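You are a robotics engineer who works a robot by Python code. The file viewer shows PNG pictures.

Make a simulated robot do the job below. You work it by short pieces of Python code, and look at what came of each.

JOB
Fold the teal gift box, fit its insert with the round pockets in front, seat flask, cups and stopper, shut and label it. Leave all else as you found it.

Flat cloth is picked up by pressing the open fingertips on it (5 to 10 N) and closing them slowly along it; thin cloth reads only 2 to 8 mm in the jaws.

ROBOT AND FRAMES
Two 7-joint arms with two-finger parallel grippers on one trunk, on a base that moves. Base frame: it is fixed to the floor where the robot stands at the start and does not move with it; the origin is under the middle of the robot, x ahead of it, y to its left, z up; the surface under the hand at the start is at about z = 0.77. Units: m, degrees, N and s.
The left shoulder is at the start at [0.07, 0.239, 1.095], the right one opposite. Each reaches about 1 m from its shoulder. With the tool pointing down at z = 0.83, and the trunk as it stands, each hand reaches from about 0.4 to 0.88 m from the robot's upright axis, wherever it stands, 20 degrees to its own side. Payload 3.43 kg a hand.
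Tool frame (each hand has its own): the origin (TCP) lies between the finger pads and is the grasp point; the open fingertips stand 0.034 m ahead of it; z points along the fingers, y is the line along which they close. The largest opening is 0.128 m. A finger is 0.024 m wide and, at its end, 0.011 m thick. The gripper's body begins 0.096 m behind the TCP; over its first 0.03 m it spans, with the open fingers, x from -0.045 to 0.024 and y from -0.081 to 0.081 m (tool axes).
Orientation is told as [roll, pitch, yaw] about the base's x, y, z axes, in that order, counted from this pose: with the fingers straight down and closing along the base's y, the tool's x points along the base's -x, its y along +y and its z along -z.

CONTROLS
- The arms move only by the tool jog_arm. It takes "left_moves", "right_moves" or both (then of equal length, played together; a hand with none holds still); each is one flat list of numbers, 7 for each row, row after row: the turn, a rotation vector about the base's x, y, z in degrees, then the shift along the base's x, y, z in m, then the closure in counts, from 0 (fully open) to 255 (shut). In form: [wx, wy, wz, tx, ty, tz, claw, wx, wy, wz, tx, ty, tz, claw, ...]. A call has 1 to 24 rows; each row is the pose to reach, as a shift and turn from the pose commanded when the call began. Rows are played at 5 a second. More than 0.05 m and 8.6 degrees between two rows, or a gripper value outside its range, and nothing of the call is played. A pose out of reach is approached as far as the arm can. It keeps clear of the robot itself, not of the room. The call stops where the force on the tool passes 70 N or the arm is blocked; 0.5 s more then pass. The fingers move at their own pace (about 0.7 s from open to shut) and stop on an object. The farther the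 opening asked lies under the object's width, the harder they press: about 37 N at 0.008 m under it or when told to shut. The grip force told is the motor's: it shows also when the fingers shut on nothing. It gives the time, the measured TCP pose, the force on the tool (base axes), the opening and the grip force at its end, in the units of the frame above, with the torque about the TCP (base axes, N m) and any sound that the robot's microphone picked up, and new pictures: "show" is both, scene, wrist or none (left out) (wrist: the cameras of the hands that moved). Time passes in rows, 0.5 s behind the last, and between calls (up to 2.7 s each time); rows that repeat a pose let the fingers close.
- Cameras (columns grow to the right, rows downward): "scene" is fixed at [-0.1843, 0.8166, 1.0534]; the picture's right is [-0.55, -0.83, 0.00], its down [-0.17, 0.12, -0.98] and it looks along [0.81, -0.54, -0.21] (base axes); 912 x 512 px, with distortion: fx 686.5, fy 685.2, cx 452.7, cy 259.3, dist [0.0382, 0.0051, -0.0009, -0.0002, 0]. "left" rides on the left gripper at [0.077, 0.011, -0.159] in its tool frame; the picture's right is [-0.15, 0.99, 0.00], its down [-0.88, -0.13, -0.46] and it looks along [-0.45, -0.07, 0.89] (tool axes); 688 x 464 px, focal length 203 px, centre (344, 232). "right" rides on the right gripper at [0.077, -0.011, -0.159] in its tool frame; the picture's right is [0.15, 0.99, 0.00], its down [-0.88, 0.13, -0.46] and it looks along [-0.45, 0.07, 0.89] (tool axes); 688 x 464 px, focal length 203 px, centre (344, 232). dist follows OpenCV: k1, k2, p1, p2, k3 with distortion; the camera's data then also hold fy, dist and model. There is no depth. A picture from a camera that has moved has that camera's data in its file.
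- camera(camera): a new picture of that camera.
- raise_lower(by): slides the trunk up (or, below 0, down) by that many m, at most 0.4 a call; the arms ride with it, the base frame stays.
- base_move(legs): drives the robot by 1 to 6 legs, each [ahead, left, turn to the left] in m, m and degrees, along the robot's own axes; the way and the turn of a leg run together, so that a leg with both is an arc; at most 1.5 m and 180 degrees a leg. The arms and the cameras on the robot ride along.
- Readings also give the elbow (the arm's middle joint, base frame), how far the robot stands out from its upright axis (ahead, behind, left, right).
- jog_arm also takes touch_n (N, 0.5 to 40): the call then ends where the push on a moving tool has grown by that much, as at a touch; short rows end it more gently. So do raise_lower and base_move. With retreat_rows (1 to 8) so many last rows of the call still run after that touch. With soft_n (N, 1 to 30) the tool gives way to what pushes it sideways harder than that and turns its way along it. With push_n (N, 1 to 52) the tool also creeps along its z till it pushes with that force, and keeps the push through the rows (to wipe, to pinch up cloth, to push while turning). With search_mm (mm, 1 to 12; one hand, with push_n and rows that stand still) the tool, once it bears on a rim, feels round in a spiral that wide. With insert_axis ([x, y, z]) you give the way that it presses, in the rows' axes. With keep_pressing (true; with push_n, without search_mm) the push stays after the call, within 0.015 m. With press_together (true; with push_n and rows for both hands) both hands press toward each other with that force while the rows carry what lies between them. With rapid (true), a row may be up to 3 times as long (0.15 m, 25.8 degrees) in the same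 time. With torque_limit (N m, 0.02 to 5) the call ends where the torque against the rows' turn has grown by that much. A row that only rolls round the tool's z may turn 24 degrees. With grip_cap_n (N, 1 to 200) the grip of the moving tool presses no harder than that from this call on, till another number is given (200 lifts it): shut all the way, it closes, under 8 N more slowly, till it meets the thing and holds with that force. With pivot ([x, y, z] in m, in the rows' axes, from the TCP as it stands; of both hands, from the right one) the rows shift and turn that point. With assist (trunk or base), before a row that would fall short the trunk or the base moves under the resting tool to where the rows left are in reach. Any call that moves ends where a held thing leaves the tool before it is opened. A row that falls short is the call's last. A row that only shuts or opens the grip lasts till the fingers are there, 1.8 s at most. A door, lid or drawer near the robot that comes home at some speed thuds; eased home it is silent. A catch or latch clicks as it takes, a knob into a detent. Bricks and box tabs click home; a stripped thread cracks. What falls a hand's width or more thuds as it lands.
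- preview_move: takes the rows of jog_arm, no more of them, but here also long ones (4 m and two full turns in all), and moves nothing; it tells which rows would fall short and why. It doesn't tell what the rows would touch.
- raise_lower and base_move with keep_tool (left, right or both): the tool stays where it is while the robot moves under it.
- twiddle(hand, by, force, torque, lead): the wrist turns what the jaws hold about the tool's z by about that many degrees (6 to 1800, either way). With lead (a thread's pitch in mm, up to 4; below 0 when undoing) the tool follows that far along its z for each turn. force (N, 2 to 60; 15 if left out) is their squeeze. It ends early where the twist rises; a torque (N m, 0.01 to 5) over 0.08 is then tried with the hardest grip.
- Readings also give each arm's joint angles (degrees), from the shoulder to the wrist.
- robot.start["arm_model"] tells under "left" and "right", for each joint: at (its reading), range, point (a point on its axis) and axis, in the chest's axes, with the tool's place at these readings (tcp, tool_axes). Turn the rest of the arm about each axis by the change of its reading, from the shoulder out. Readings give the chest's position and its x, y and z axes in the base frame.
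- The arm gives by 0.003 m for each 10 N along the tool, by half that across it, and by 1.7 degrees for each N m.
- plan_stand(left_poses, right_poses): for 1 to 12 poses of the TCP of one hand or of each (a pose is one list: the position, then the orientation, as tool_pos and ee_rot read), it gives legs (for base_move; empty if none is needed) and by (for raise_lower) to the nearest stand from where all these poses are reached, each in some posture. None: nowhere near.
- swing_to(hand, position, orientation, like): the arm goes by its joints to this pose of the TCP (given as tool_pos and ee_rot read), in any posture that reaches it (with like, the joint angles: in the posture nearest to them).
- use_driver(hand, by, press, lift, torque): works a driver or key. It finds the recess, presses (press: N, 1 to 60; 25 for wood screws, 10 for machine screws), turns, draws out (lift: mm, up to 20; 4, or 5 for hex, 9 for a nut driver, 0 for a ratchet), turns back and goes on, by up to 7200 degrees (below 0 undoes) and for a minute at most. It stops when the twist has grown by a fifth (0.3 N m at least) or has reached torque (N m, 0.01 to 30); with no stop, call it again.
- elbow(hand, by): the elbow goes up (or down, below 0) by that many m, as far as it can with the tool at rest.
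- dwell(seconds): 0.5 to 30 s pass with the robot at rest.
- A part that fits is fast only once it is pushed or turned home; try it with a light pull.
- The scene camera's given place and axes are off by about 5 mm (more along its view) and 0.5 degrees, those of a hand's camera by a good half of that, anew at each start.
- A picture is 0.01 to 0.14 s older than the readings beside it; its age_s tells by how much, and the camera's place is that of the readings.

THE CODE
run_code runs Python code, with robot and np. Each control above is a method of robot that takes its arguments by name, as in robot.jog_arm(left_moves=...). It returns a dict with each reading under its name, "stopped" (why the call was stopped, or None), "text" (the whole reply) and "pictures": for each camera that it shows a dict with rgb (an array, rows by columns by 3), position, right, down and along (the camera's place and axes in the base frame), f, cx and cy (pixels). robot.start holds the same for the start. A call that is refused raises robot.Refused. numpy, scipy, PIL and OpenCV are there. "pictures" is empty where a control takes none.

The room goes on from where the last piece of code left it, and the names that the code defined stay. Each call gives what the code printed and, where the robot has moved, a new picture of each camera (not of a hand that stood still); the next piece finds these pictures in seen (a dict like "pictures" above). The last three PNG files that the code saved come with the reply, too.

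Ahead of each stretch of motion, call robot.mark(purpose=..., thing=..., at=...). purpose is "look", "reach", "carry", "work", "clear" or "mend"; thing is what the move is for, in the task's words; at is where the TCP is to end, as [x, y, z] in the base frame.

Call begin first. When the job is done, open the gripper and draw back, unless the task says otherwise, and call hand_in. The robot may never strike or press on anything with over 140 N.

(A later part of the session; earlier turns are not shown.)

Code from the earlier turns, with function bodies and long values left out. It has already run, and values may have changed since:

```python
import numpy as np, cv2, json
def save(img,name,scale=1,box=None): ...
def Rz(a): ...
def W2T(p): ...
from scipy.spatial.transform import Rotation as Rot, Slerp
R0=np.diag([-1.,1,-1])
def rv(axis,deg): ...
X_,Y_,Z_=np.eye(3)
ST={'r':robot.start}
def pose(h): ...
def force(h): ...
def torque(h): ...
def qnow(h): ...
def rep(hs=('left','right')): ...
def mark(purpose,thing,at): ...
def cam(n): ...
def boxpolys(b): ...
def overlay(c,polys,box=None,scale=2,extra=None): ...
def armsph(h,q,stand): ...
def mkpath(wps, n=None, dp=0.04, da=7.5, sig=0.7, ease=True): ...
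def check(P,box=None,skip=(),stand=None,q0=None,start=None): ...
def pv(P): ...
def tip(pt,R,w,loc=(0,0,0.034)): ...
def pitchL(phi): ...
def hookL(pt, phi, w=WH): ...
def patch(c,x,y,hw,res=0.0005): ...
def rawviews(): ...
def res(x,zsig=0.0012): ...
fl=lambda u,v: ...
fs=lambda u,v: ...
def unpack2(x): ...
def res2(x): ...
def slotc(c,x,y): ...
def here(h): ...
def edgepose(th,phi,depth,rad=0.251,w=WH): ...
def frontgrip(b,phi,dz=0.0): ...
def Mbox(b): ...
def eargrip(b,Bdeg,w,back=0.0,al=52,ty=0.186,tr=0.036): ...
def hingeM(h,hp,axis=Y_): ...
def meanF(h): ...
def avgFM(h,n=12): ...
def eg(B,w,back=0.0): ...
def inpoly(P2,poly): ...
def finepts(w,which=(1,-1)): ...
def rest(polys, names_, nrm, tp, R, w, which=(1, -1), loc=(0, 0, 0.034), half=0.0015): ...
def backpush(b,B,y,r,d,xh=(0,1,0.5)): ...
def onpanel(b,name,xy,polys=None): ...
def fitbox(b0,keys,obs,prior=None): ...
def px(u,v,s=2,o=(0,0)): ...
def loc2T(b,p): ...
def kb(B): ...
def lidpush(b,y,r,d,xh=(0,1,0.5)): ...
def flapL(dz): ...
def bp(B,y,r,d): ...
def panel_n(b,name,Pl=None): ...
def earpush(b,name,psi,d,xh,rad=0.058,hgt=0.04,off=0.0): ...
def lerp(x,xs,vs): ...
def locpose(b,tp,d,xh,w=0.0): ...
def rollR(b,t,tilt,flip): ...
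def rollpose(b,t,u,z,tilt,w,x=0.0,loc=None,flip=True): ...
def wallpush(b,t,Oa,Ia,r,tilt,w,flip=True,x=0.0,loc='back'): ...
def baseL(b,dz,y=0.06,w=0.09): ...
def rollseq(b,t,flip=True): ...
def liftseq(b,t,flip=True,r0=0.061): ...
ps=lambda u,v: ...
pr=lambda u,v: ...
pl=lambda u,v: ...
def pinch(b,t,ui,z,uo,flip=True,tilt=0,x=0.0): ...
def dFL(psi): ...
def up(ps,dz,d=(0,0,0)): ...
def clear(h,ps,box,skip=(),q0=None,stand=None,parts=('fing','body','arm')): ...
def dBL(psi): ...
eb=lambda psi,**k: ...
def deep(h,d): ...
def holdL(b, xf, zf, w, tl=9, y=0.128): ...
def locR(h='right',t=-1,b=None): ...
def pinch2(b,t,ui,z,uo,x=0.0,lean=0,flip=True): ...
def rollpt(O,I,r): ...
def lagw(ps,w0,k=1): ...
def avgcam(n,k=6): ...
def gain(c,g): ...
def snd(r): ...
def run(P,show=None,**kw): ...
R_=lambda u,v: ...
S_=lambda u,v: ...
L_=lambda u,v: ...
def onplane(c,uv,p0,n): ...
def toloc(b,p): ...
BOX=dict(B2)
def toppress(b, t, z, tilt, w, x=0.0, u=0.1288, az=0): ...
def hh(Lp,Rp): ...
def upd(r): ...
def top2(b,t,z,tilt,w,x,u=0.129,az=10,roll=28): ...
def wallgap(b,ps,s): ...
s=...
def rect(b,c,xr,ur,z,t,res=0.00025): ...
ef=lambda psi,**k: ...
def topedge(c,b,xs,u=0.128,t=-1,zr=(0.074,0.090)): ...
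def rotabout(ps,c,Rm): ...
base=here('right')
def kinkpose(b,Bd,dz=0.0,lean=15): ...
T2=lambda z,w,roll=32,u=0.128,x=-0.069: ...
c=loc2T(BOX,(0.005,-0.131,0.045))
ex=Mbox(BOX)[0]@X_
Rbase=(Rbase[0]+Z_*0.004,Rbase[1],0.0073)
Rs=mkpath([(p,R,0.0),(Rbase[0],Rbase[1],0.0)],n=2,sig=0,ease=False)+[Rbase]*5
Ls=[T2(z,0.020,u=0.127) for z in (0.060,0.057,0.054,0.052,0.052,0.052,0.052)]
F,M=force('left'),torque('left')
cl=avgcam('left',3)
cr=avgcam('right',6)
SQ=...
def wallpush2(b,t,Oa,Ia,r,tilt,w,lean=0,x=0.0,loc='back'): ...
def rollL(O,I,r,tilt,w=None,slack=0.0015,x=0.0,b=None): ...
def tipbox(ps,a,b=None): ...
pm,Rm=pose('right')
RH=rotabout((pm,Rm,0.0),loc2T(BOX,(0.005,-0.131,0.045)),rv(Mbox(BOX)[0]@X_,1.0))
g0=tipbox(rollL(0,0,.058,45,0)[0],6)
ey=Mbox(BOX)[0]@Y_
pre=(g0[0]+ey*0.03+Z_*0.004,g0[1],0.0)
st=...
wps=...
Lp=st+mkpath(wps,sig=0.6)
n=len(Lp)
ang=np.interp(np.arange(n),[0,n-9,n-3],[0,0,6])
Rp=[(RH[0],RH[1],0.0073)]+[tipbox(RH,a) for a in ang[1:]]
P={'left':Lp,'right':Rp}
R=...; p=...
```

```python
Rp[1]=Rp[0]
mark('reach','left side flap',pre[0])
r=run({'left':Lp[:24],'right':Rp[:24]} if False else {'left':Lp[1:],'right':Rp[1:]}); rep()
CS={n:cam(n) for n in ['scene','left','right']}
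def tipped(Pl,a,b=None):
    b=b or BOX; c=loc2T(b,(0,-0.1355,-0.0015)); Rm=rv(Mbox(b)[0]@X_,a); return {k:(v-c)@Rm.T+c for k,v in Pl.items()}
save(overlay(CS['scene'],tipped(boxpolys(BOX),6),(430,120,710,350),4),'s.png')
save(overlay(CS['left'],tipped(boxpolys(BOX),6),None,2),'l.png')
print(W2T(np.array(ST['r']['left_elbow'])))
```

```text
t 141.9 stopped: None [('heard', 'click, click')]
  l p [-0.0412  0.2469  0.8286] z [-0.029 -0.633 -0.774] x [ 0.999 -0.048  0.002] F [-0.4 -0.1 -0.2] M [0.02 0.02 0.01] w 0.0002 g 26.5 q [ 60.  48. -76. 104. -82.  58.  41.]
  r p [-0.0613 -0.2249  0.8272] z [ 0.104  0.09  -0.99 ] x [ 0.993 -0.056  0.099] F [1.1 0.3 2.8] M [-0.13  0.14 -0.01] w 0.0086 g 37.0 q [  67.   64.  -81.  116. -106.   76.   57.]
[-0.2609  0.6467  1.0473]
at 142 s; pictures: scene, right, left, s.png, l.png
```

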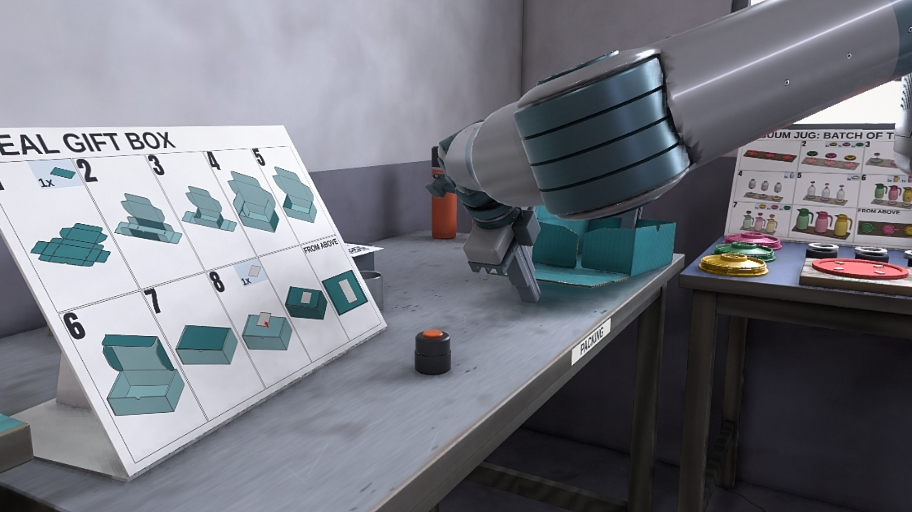

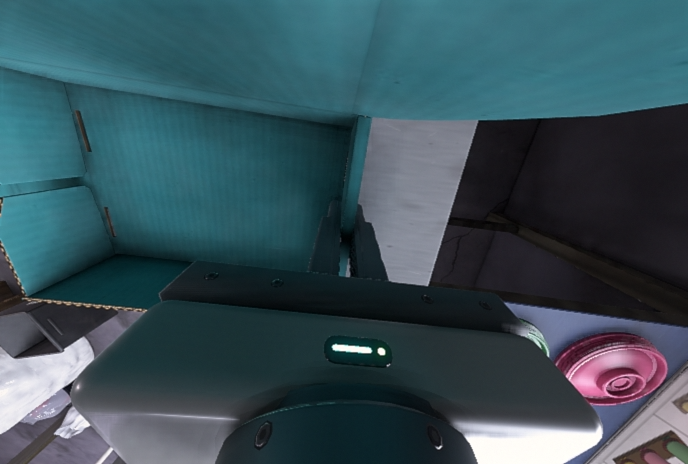

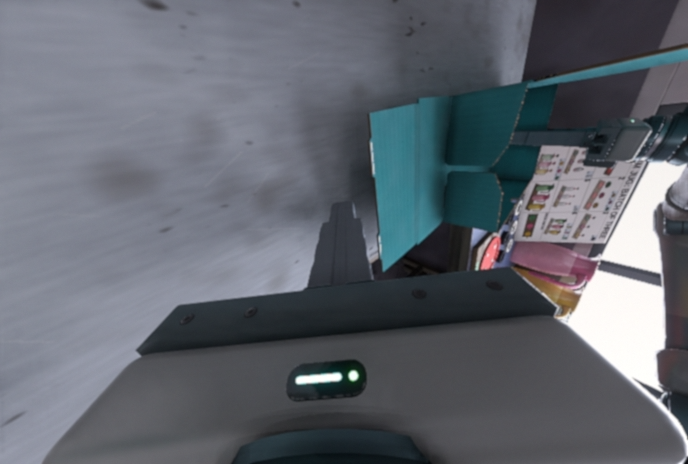

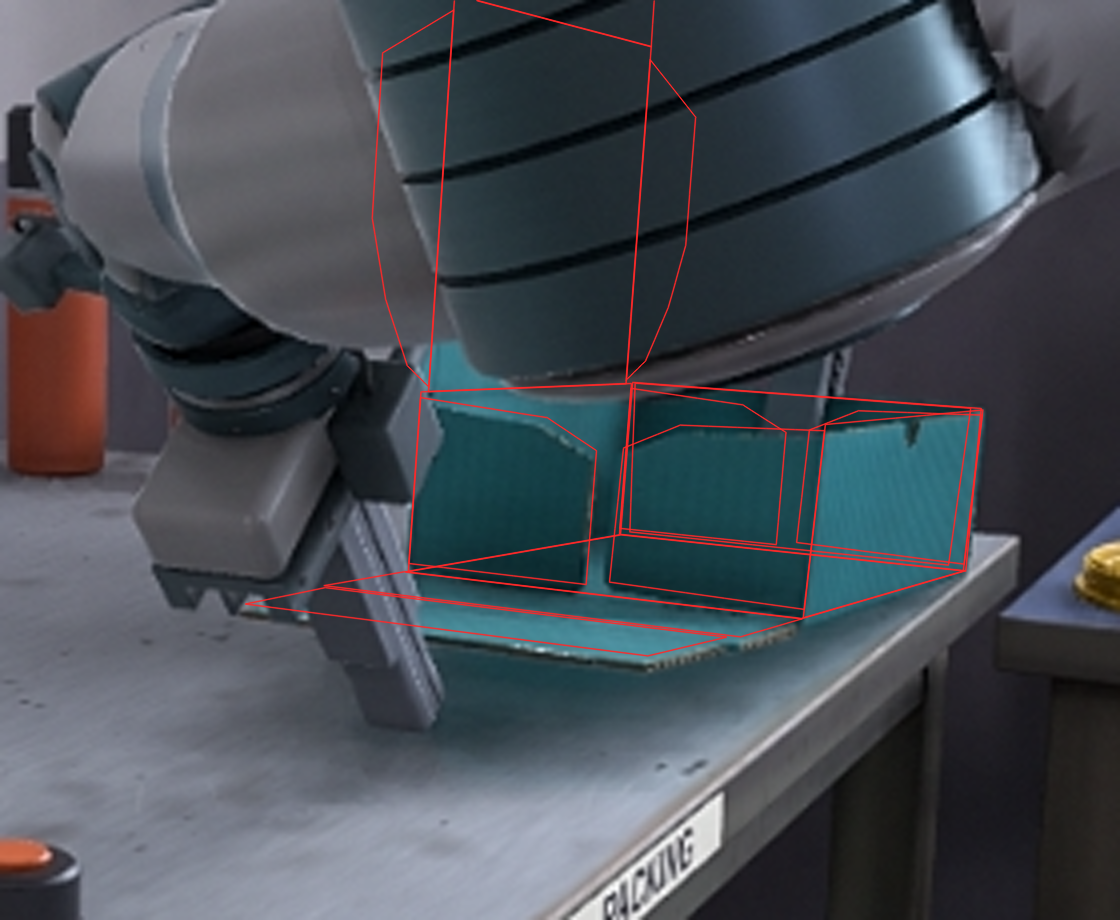

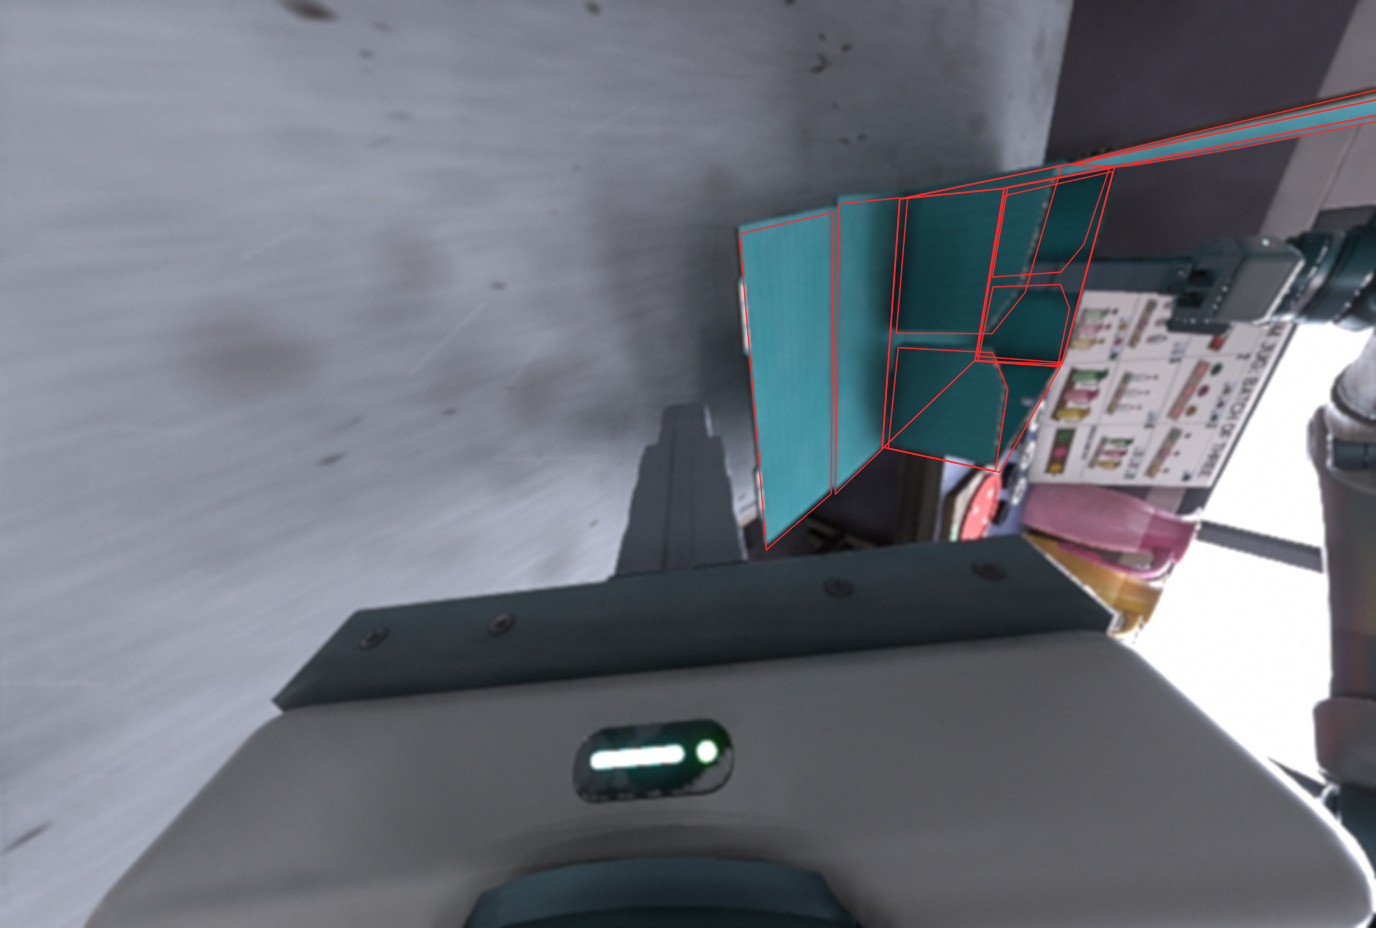

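```python
_upd2=upd
def upd(r):
    ST['r'].pop('heard',None); return _upd2(r)
SQ=[(0,0,.058,45,0),(4,2,.056,45,0),(10,6,.054,45,0),(19,13,.052,45,0),(30,21,.05,45,0),(42,30,.048,45,0.015),(53,38,.047,45,0.055),(63,45,.046,45,0.08),(72,50,.046,44,0.08),(80,56,.046,43,0.078),(86,62,.046,41,0.069),(89,68,.046,38,None)]
S=[rollL(*s_) for s_ in SQ]; ang=np.interp(np.arange(len(S)),[1,5],[6,0])
Lp=[tipbox(s_[0],a) for s_,a in zip(S,ang)]
ws=[p[2] for p in Lp]; ws=[max(a,b_) for a,b_ in zip(ws,[0]+ws[:-1])]+[ws[-1]]; Lp=[(p[0],p[1],w_) for p,w_ in zip(Lp+[Lp[-1]],ws)]
Rp=[up(tipbox(RH,a),-0.003*(a==0)) for a in list(ang)+[0]]
print([round(float(np.linalg.norm(a[0]-b_[0])),3) for a,b_ in zip(Lp,[here('left')]+Lp)])
P={'left':Lp,'right':Rp}
check(P,box=[s_[1] for s_ in S]+[S[-1][1]],skip=('IL','IR','OR','FR','BR'))
mark('work','left side wall (raise)',Lp[-1][0])
r=run(P); rep()
CS={n:cam(n) for n in ['scene','left','right']}; b=S[-1][1]
save(overlay(CS['scene'],boxpolys(b),(470,120,710,340),4),'s.png')
save(overlay(CS['left'],boxpolys(b),(150,0,630,320),3),'l.png')
save(overlay(CS['right'],boxpolys(b),(0,0,480,320),2),'r.png')
```

```text
[0.03, 0.014, 0.011, 0.024, 0.029, 0.02, 0.014, 0.018, 0.023, 0.021, 0.027, 0.012, 0.0]
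rows 13 ik {'left': array([0., 0.]), 'right': array([0., 0.])} q {'left': array([  69.,   26.,  -81.,  110., -105.,   58.,   78.]), 'right': array([  68.,   61.,  -83.,  117., -110.,   81.,   61.])}
  near: l-fing-b_OL 0.002@12, r-body-b_DR 0.005@0, l-fing-b_FL 0.006@12, r-body-b_lid 0.007@3, l-fing-b_BL 0.008@12, r-fing-b_base 0.009@5, r-fing-table 0.012@5, l-fing-table 0.013@0, r-body-b_tuck 0.013@2
t 145.0 stopped: None []
  l p [-0.0544  0.0427  0.8919] z [ 0.077 -0.621 -0.78 ] x [0.996 0.02  0.082] F [0.7 1.  2.7] M [-0.12  0.04  0.02] w 0.0605 g 0.9 q [  69.   27.  -81.  111. -106.   57.   79.]
  r p [-0.0602 -0.2225  0.828 ] z [ 0.102 -0.01  -0.995] x [ 0.994 -0.048  0.103] F [-1.3 -5.1  9.8] M [-0.09 -0.91  0.  ] w 0.0086 g 36.9 q [  68.   60.  -83.  117. -110.   82.   62.]
at 145 s; pictures: scene, right, left, s.png, l.png, r.png
```

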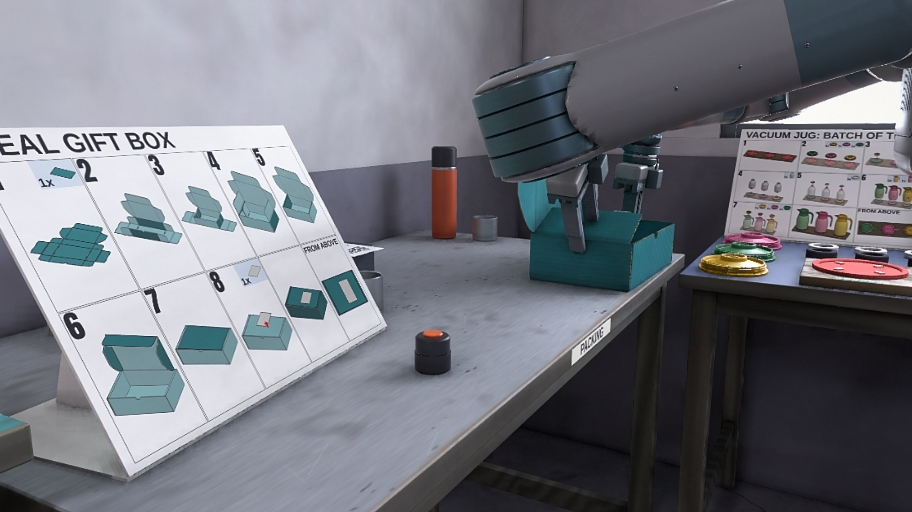

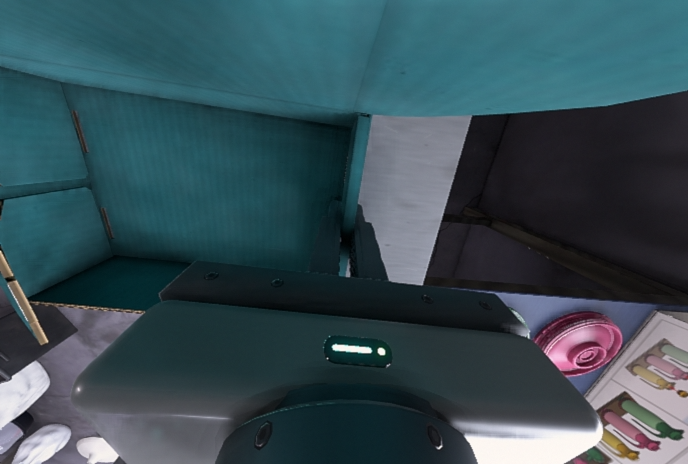

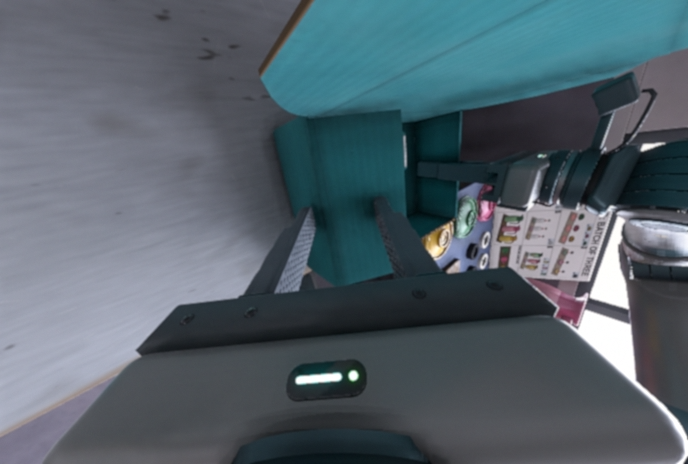

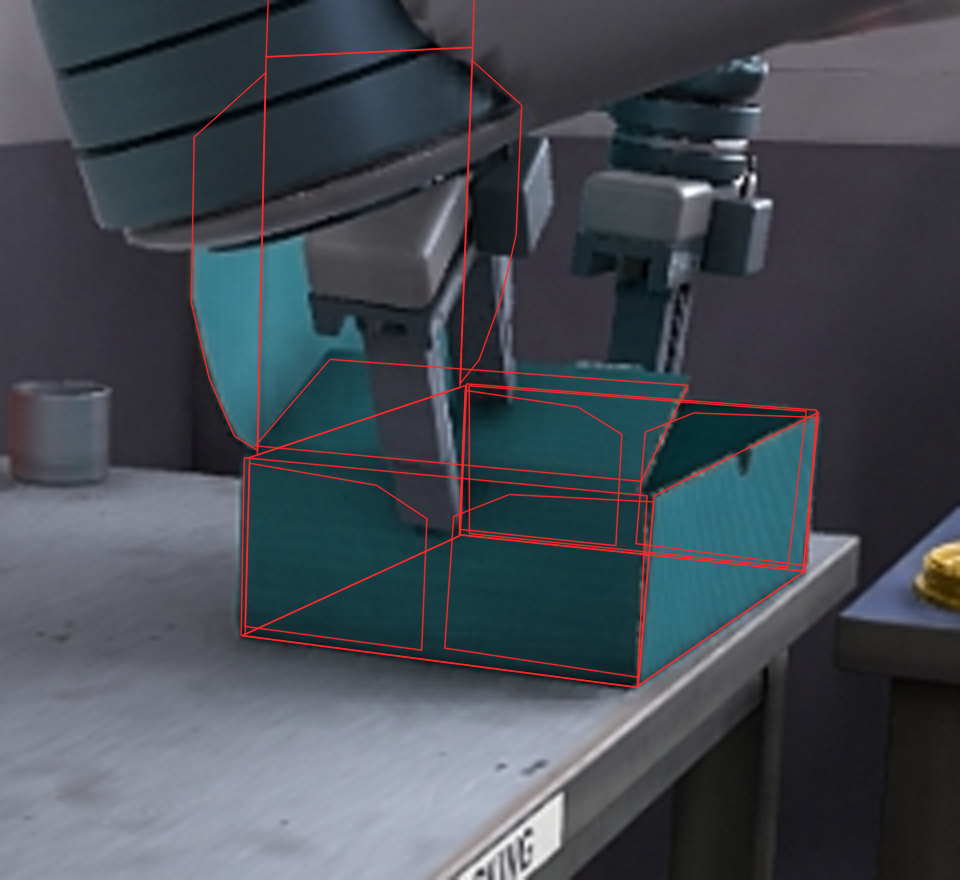

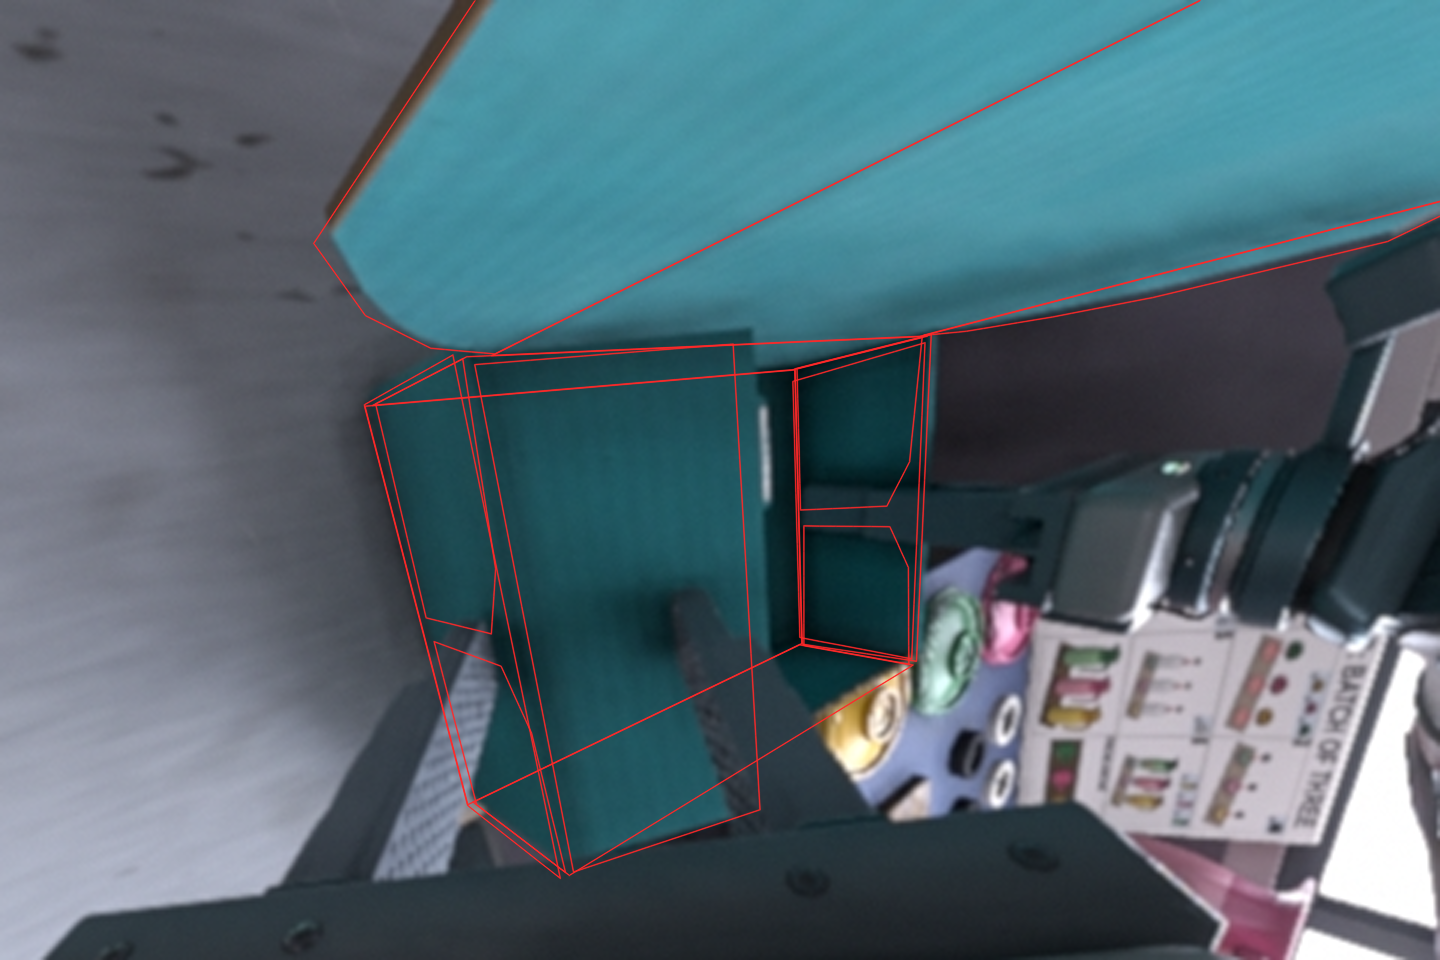

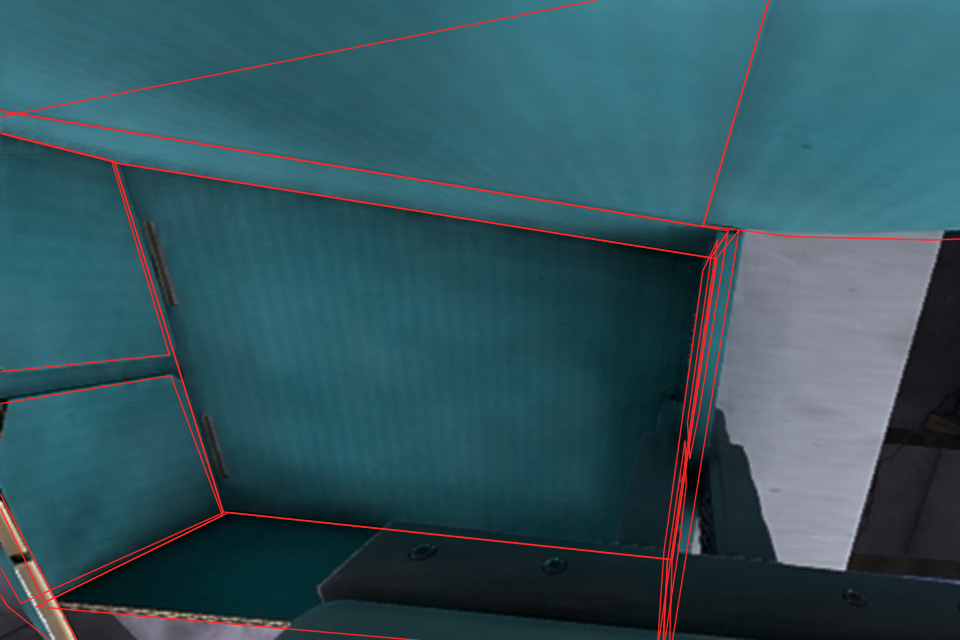

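```python
BOX['y']-=0.002; BOX.update(B=89.5)
SQ=[(90,80,.047,33,None),(90,93,.047,27,None),(90,107,.047,21,None),(90,122,.047,15,None),(90,137,.047,9,None),(90,151,.047,4,None),(90,163,.047,1,None),(90,172,.047,0,None)]
S=[rollL(*s_) for s_ in SQ]; Lp=[s_[0] for s_ in S]
LH=pinch2(BOX,1,0.131,0.036,0.131,x=0.0,lean=6); LH=rotabout(LH,loc2T(BOX,(0,0.131,0.055)),rv(Mbox(BOX)[0]@X_,1.3)); LH=(LH[0],LH[1],0.0073)
Lp=lagw(Lp+[LH],here('left')[2])+[LH]
print([round(p[2],4) for p in Lp],toloc(BOX,Lp[-4][0]),toloc(BOX,LH[0]))
check({'left':Lp},box=[s_[1] for s_ in S]+[S[-1][1]]*3,skip=('IL','IR','OR','FR','BR'))
mark('work','left inner side wall (roll over)',LH[0])
r=run({'left':Lp}); rep(); print(locR('left',1))
CS={n:cam(n) for n in ['scene','left','right']}; b={**BOX,'OL':90,'IL':180}
save(overlay(CS['scene'],boxpolys(b),(470,120,710,340),4),'s.png')
save(gain(CS['left'],1.5)['rgb'],'l.png',5,(240,60,480,300))
save(gain(CS['right'],1.3)['rgb'],'r.png',3,(0,30,300,330))
```

```text
[np.float64(0.0601), np.float64(0.0628), np.float64(0.0611), np.float64(0.0573), np.float64(0.0511), np.float64(0.0428), np.float64(0.0335), np.float64(0.0244), np.float64(0.0172), 0.0073, 0.0073] [-0.0036  0.1284  0.0679] [-0.0036  0.1307  0.0698]
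rows 11 ik {'left': array([0., 0.])} q {'left': array([  81.,    6.,  -95.,   97., -106.,   86.,   88.])}
  near: l-fing-b_OL 0.000@9, l-fing-b_BL 0.002@9, l-fing-b_FL 0.003@9, r-body-b_DR 0.009@0, r-fing-b_base 0.009@0, r-body-b_lid 0.009@0, r-fing-table 0.012@0, l-body-b_DL 0.015@6, l-body-b_lid 0.015@6, l-body-b_tuck 0.016@4, r-body-b_tuck 0.017@0, l-fing-b_base 0.032@7, l-fing-table 0.034@7
off left [ 0.0013 -0.0033  0.0037]
  > left_mean force: [2.2, -4.66, 6.98]
  > right_mean force: [-0.82, 1.48, 10.02]
t 147.8 stopped: None []
  l p [-0.0533  0.0359  0.8535] z [ 0.102 -0.019 -0.995] x [ 0.994 -0.044  0.103] F [ 0.2 -5.3  7.9] M [-1.08  0.08  0.03] w 0.0194 g 33.9 q [  80.    8.  -94.   99. -106.   86.   88.]
  r p [-0.0607 -0.2194  0.8276] z [ 0.101 -0.005 -0.995] x [ 0.994 -0.049  0.101] F [-0.1  2.6  9.4] M [ 0.15  0.15 -0.02] w 0.0086 g 36.5 q [  68.   60.  -83.  117. -110.   82.   62.]
{'x': np.float64(0.0014), 'ui': np.float64(0.1172), 'uo': np.float64(0.1366), 'z': np.float64(0.0397)}
at 148 s; pictures: scene, left, s.png, l.png, r.png
```

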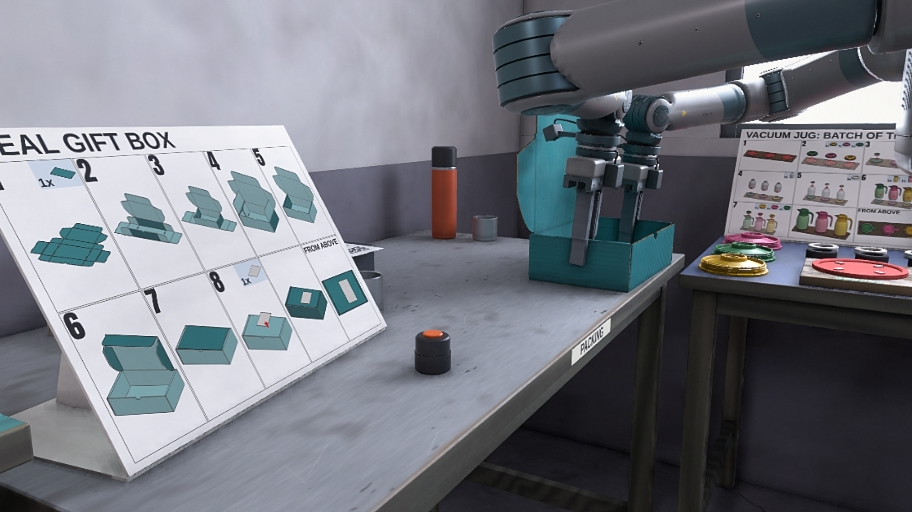

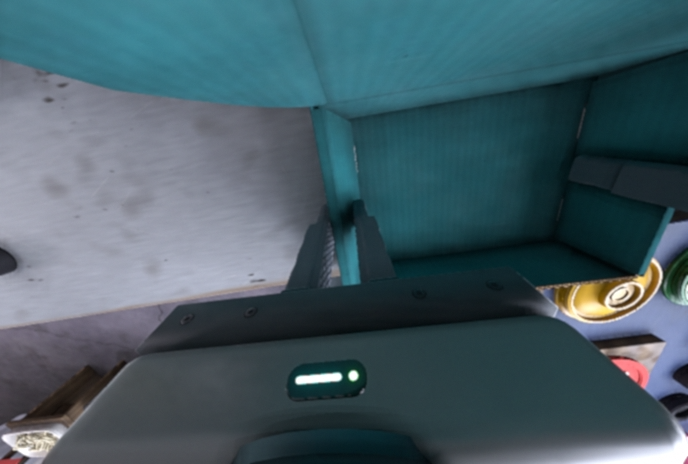

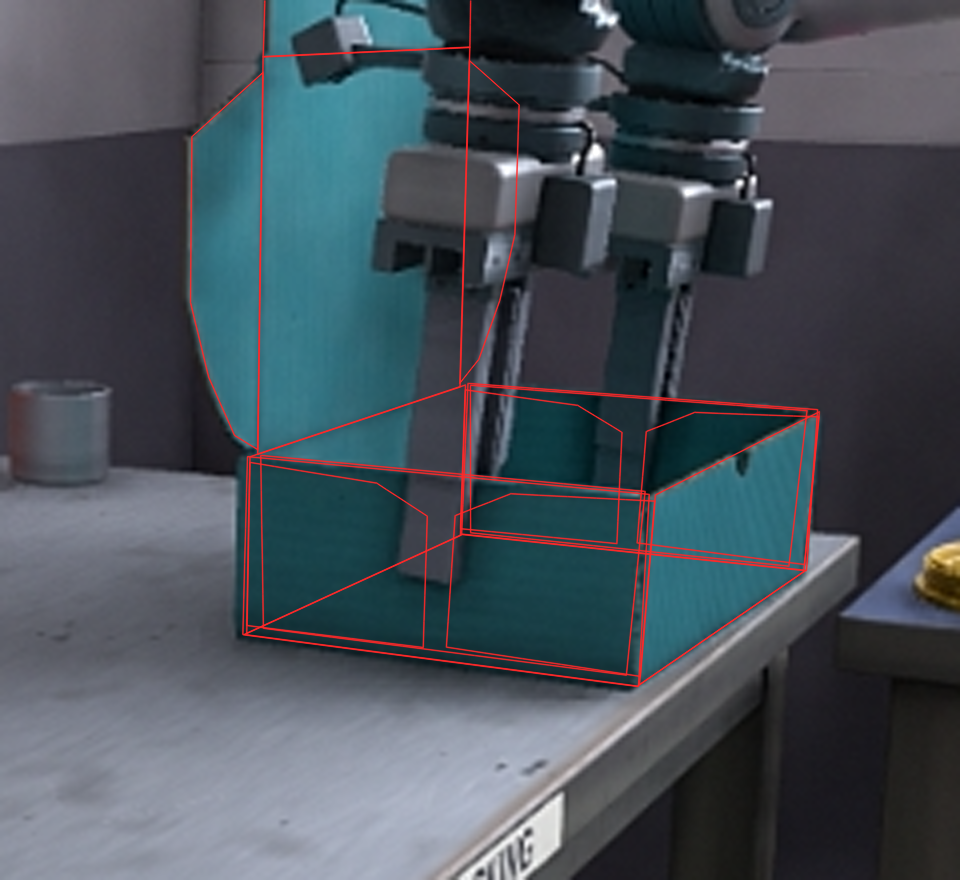

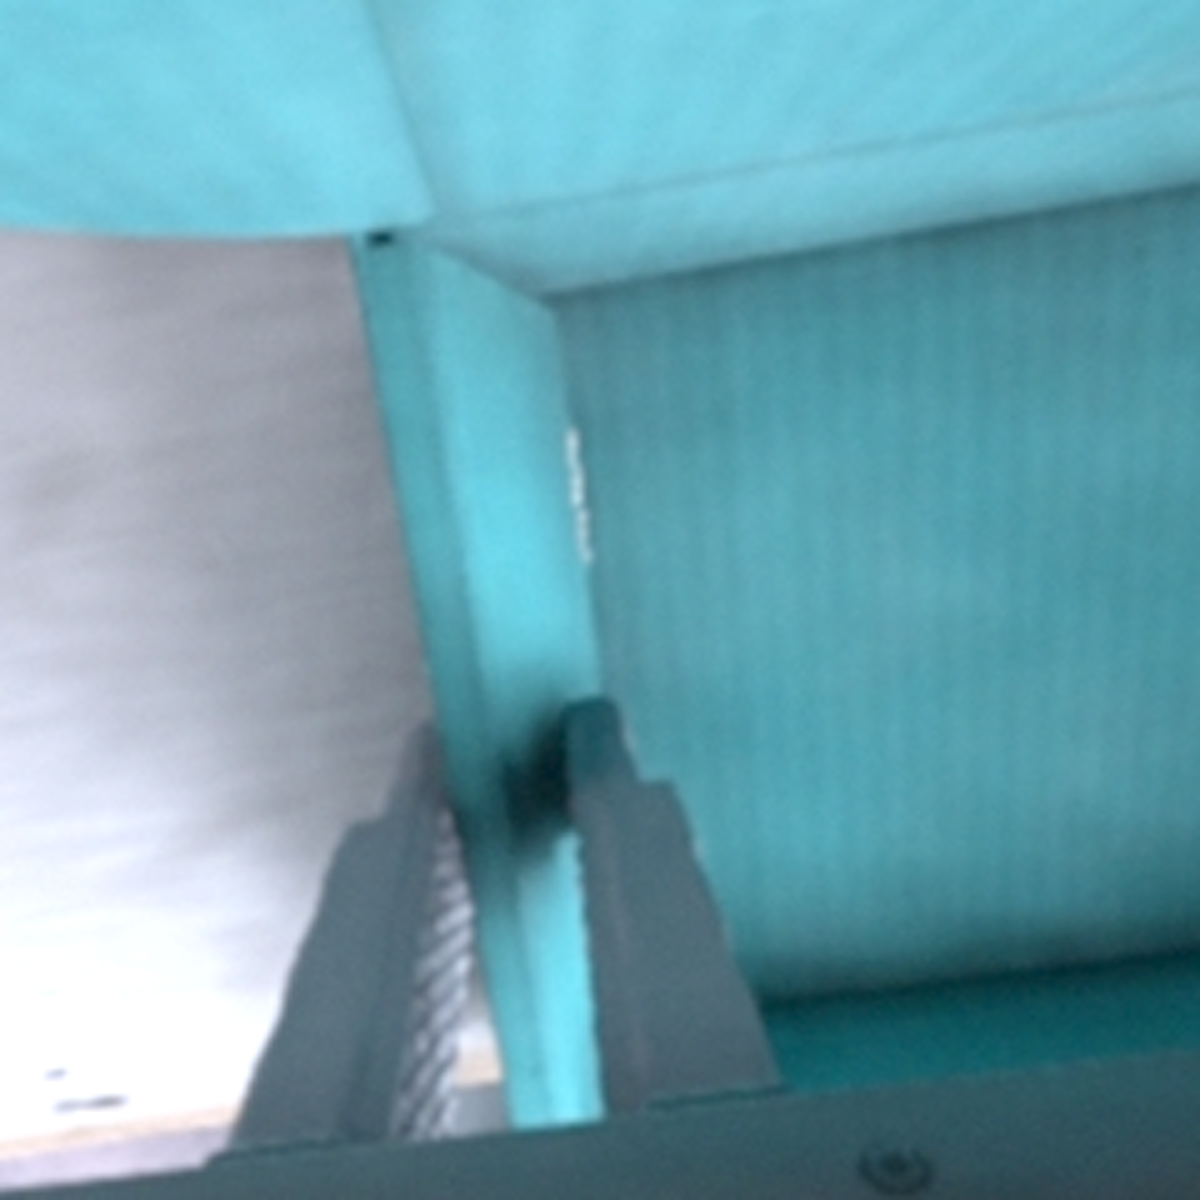

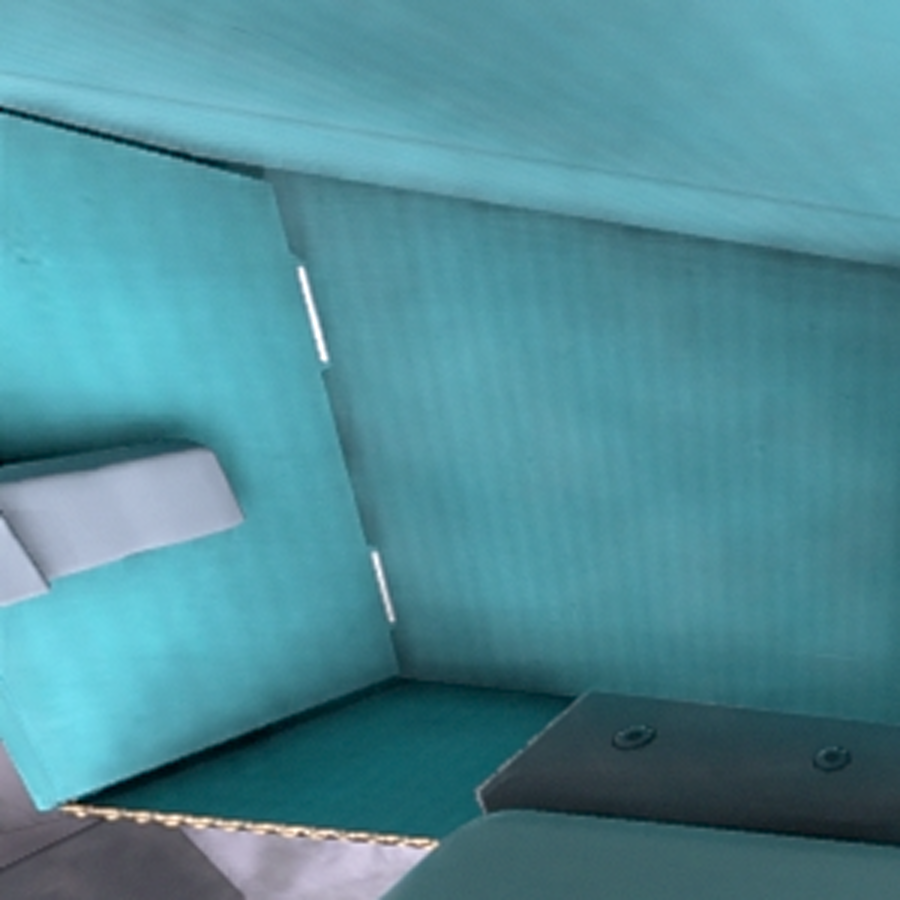

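```python
BOX['y']+=0.002
def pinchL(ui,z,uo,tilt=0.0,w=None,x=0.001):
    ps=pinch2(BOX,1,ui,z,uo,x=x,lean=6); ps=rotabout(ps,loc2T(BOX,(0,(ui+uo)/2,z+0.02)),rv(Mbox(BOX)[0]@X_,-tilt)); return (ps[0],ps[1],ps[2] if w is None else w)
Lp=[pinchL(0.114,0.039,0.137,0,0.023),pinchL(0.110,0.028,0.1375,0),pinchL(0.107,0.016,0.1375,0),pinchL(0.107,0.012,0.1375,0,0.0305),
    pinchL(0.113,0.012,0.136,1,0.028),pinchL(0.119,0.0135,0.1355,1,0.021),pinchL(0.124,0.015,0.1355,0,0.014),pinchL(0.1268,0.016,0.1355,-1.3,0.007),pinchL(0.1268,0.016,0.1355,-1.3,0.003),pinchL(0.1268,0.016,0.1355,-1.3,0.003)]
mark('work','left inner side wall (press out)',Lp[-1][0])
r=run({'left':Lp}); rep(); print(locR('left',1))
CS={n:cam(n) for n in ['scene','left','right']}; b={**BOX,'OL':90,'IL':180}
save(overlay(CS['scene'],boxpolys(b),(470,120,710,340),4),'s.png')
save(gain(avgcam('left',4),1.5)['rgb'],'l.png',8,(280,90,400,230))
save(gain(CS['right'],1.3)['rgb'],'r.png',3,(0,30,300,330))
```

```text
> left_mean force: [0.21, -0.55, 0.46]
  > right_mean force: [-0.61, 0.15, 10.1]
t 151.0 stopped: None []
  l p [-0.0527  0.0389  0.8288] z [ 0.105  0.007 -0.994] x [ 0.993 -0.046  0.105] F [ 0.5 -1.8  0.1] M [-0.39  0.29  0.  ] w 0.0087 g 25.5 q [  79.    7.  -95.   97. -108.   85.   88.]
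  r p [-0.061  -0.2213  0.8273] z [ 0.102 -0.01  -0.995] x [ 0.994 -0.046  0.103] F [0.3 0.2 9.8] M [ 0.01 -0.39  0.02] w 0.0086 g 36.9 q [  68.   60.  -83.  118. -110.   82.   62.]
{'x': np.float64(0.0019), 'ui': np.float64(0.1245), 'uo': np.float64(0.1332), 'z': np.float64(0.015)}
at 151 s; pictures: scene, left, s.png, l.png, r.png
```

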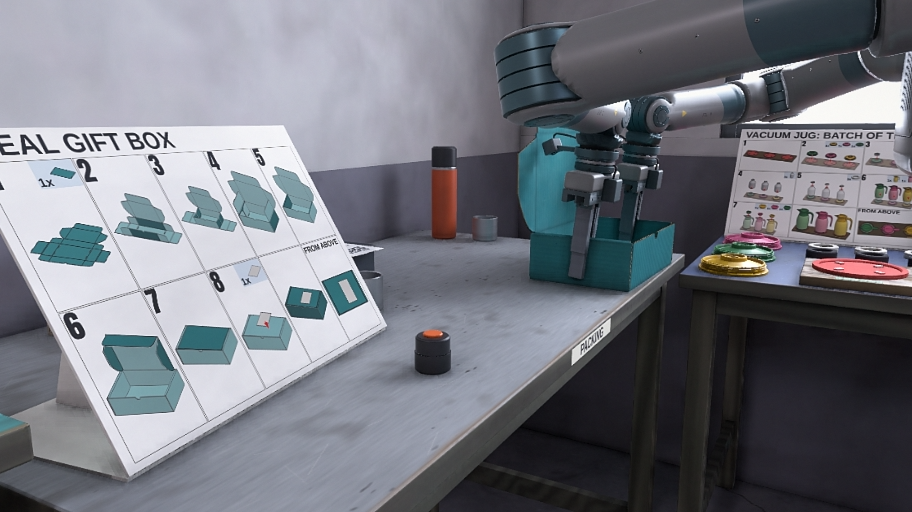

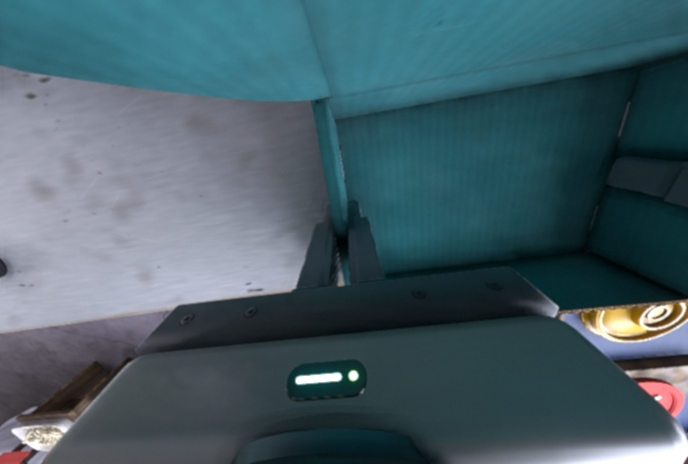

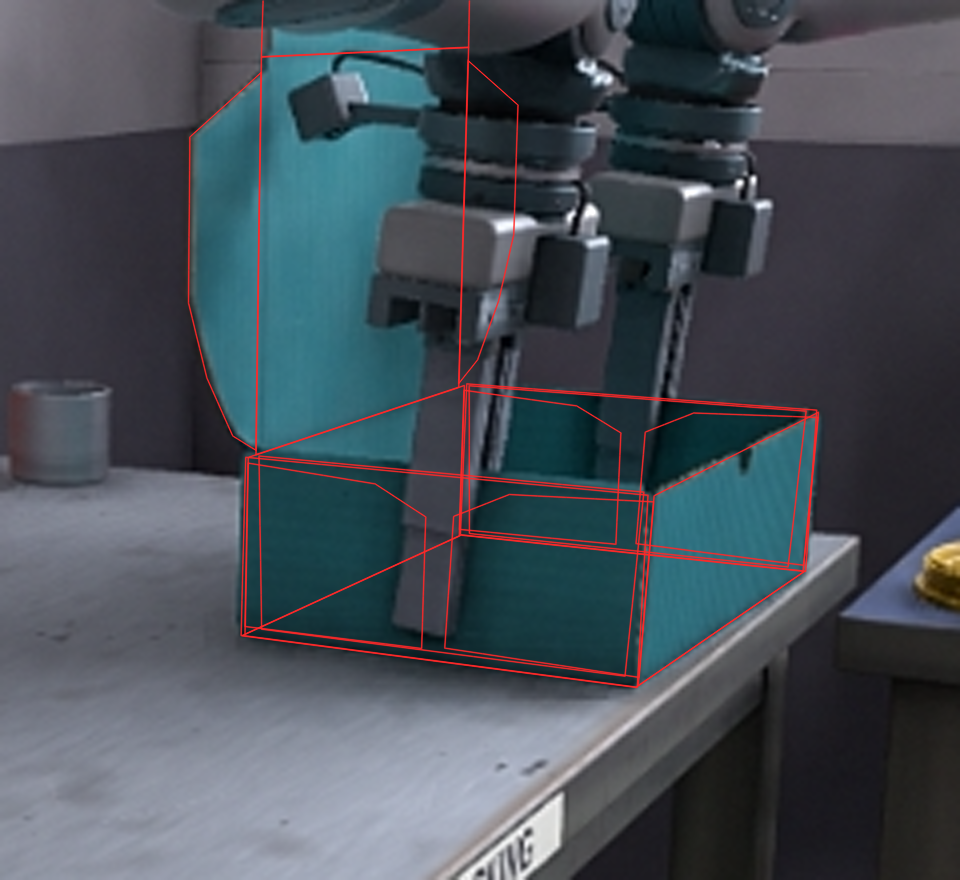

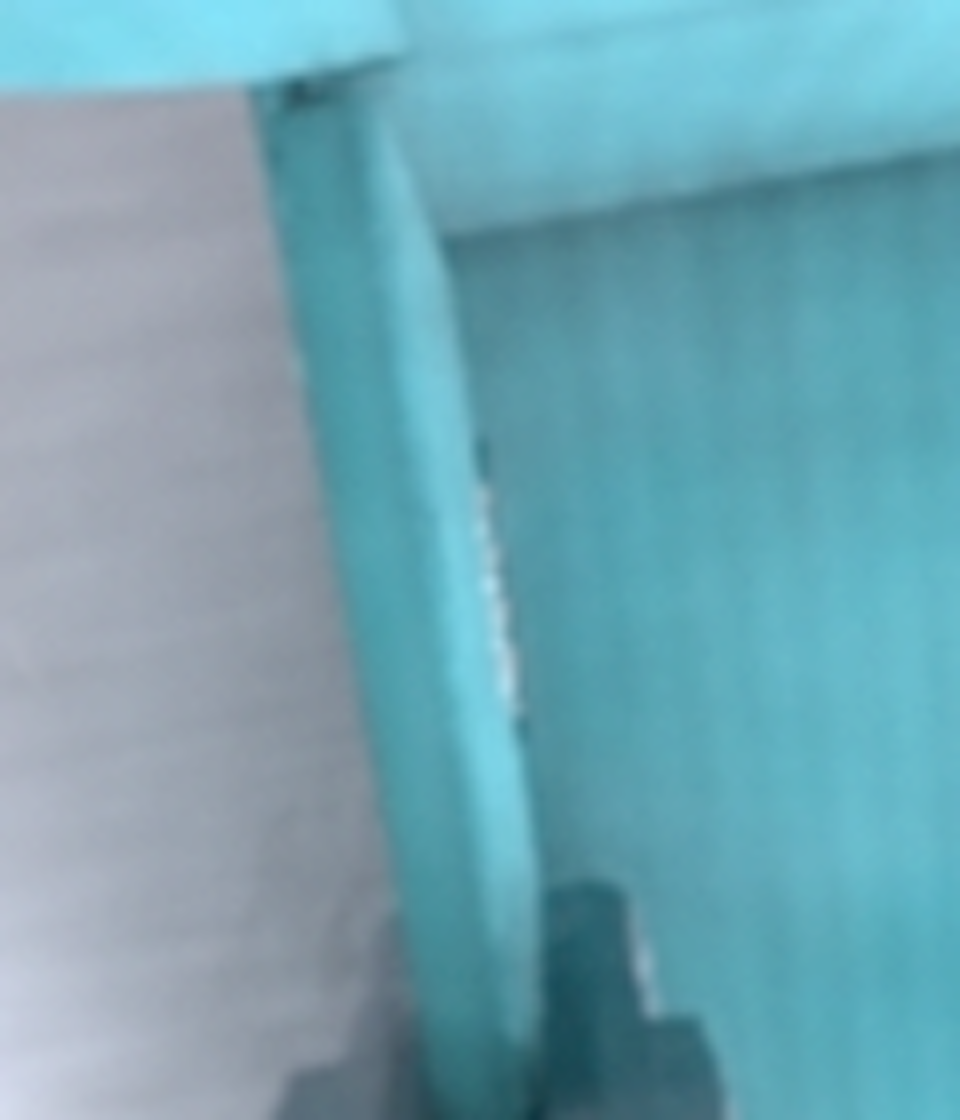

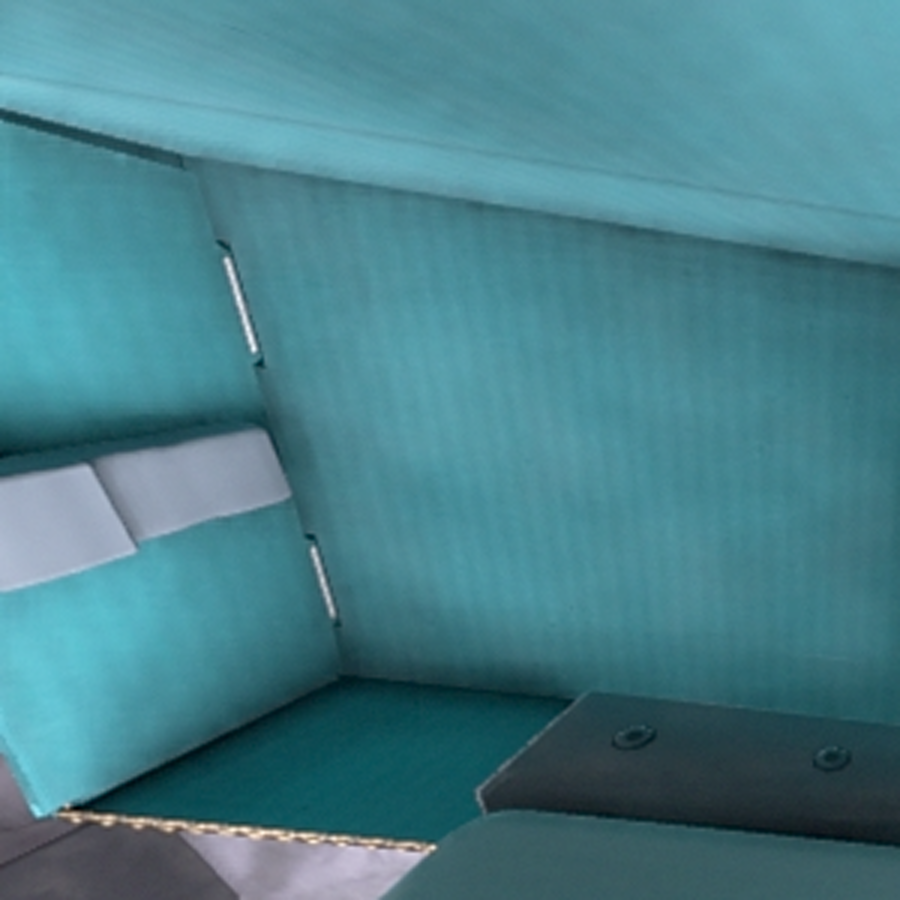

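```python
Lp=[pinchL(0.1255,z,0.1345,-1.3,0.008) for z in (0.016,0.016,0.014,0.012,0.012)]
mark('work','left inner side wall (press down)',Lp[-1][0])
r=run({'left':Lp}); rep(); print(locR('left',1))
c=avgcam('right',4); save(gain(c,1.3)['rgb'],'r.png',6,(40,90,160,260))
c=avgcam('left',4); save(gain(c,1.5)['rgb'],'l.png',6,(560,70,680,260))
```

```text
t 152.1 stopped: None []
  l p [-0.0521  0.0392  0.8288] z [ 0.105  0.006 -0.994] x [ 0.993 -0.046  0.105] F [-0.7 -2.1  7.3] M [-0.4   0.08 -0.01] w 0.0089 g 24.5 q [  79.    7.  -95.   97. -108.   85.   88.]
  r p [-0.0609 -0.2212  0.8271] z [ 0.102 -0.01  -0.995] x [ 0.994 -0.046  0.103] F [-0.  -0.2  8.2] M [ 0.09 -0.4   0.04] w 0.0086 g 36.8 q [  68.   60.  -83.  117. -110.   82.   62.]
{'x': np.float64(0.0025), 'ui': np.float64(0.1247), 'uo': np.float64(0.1336), 'z': np.float64(0.015)}
at 152 s; pictures: scene, r.png, l.png
```

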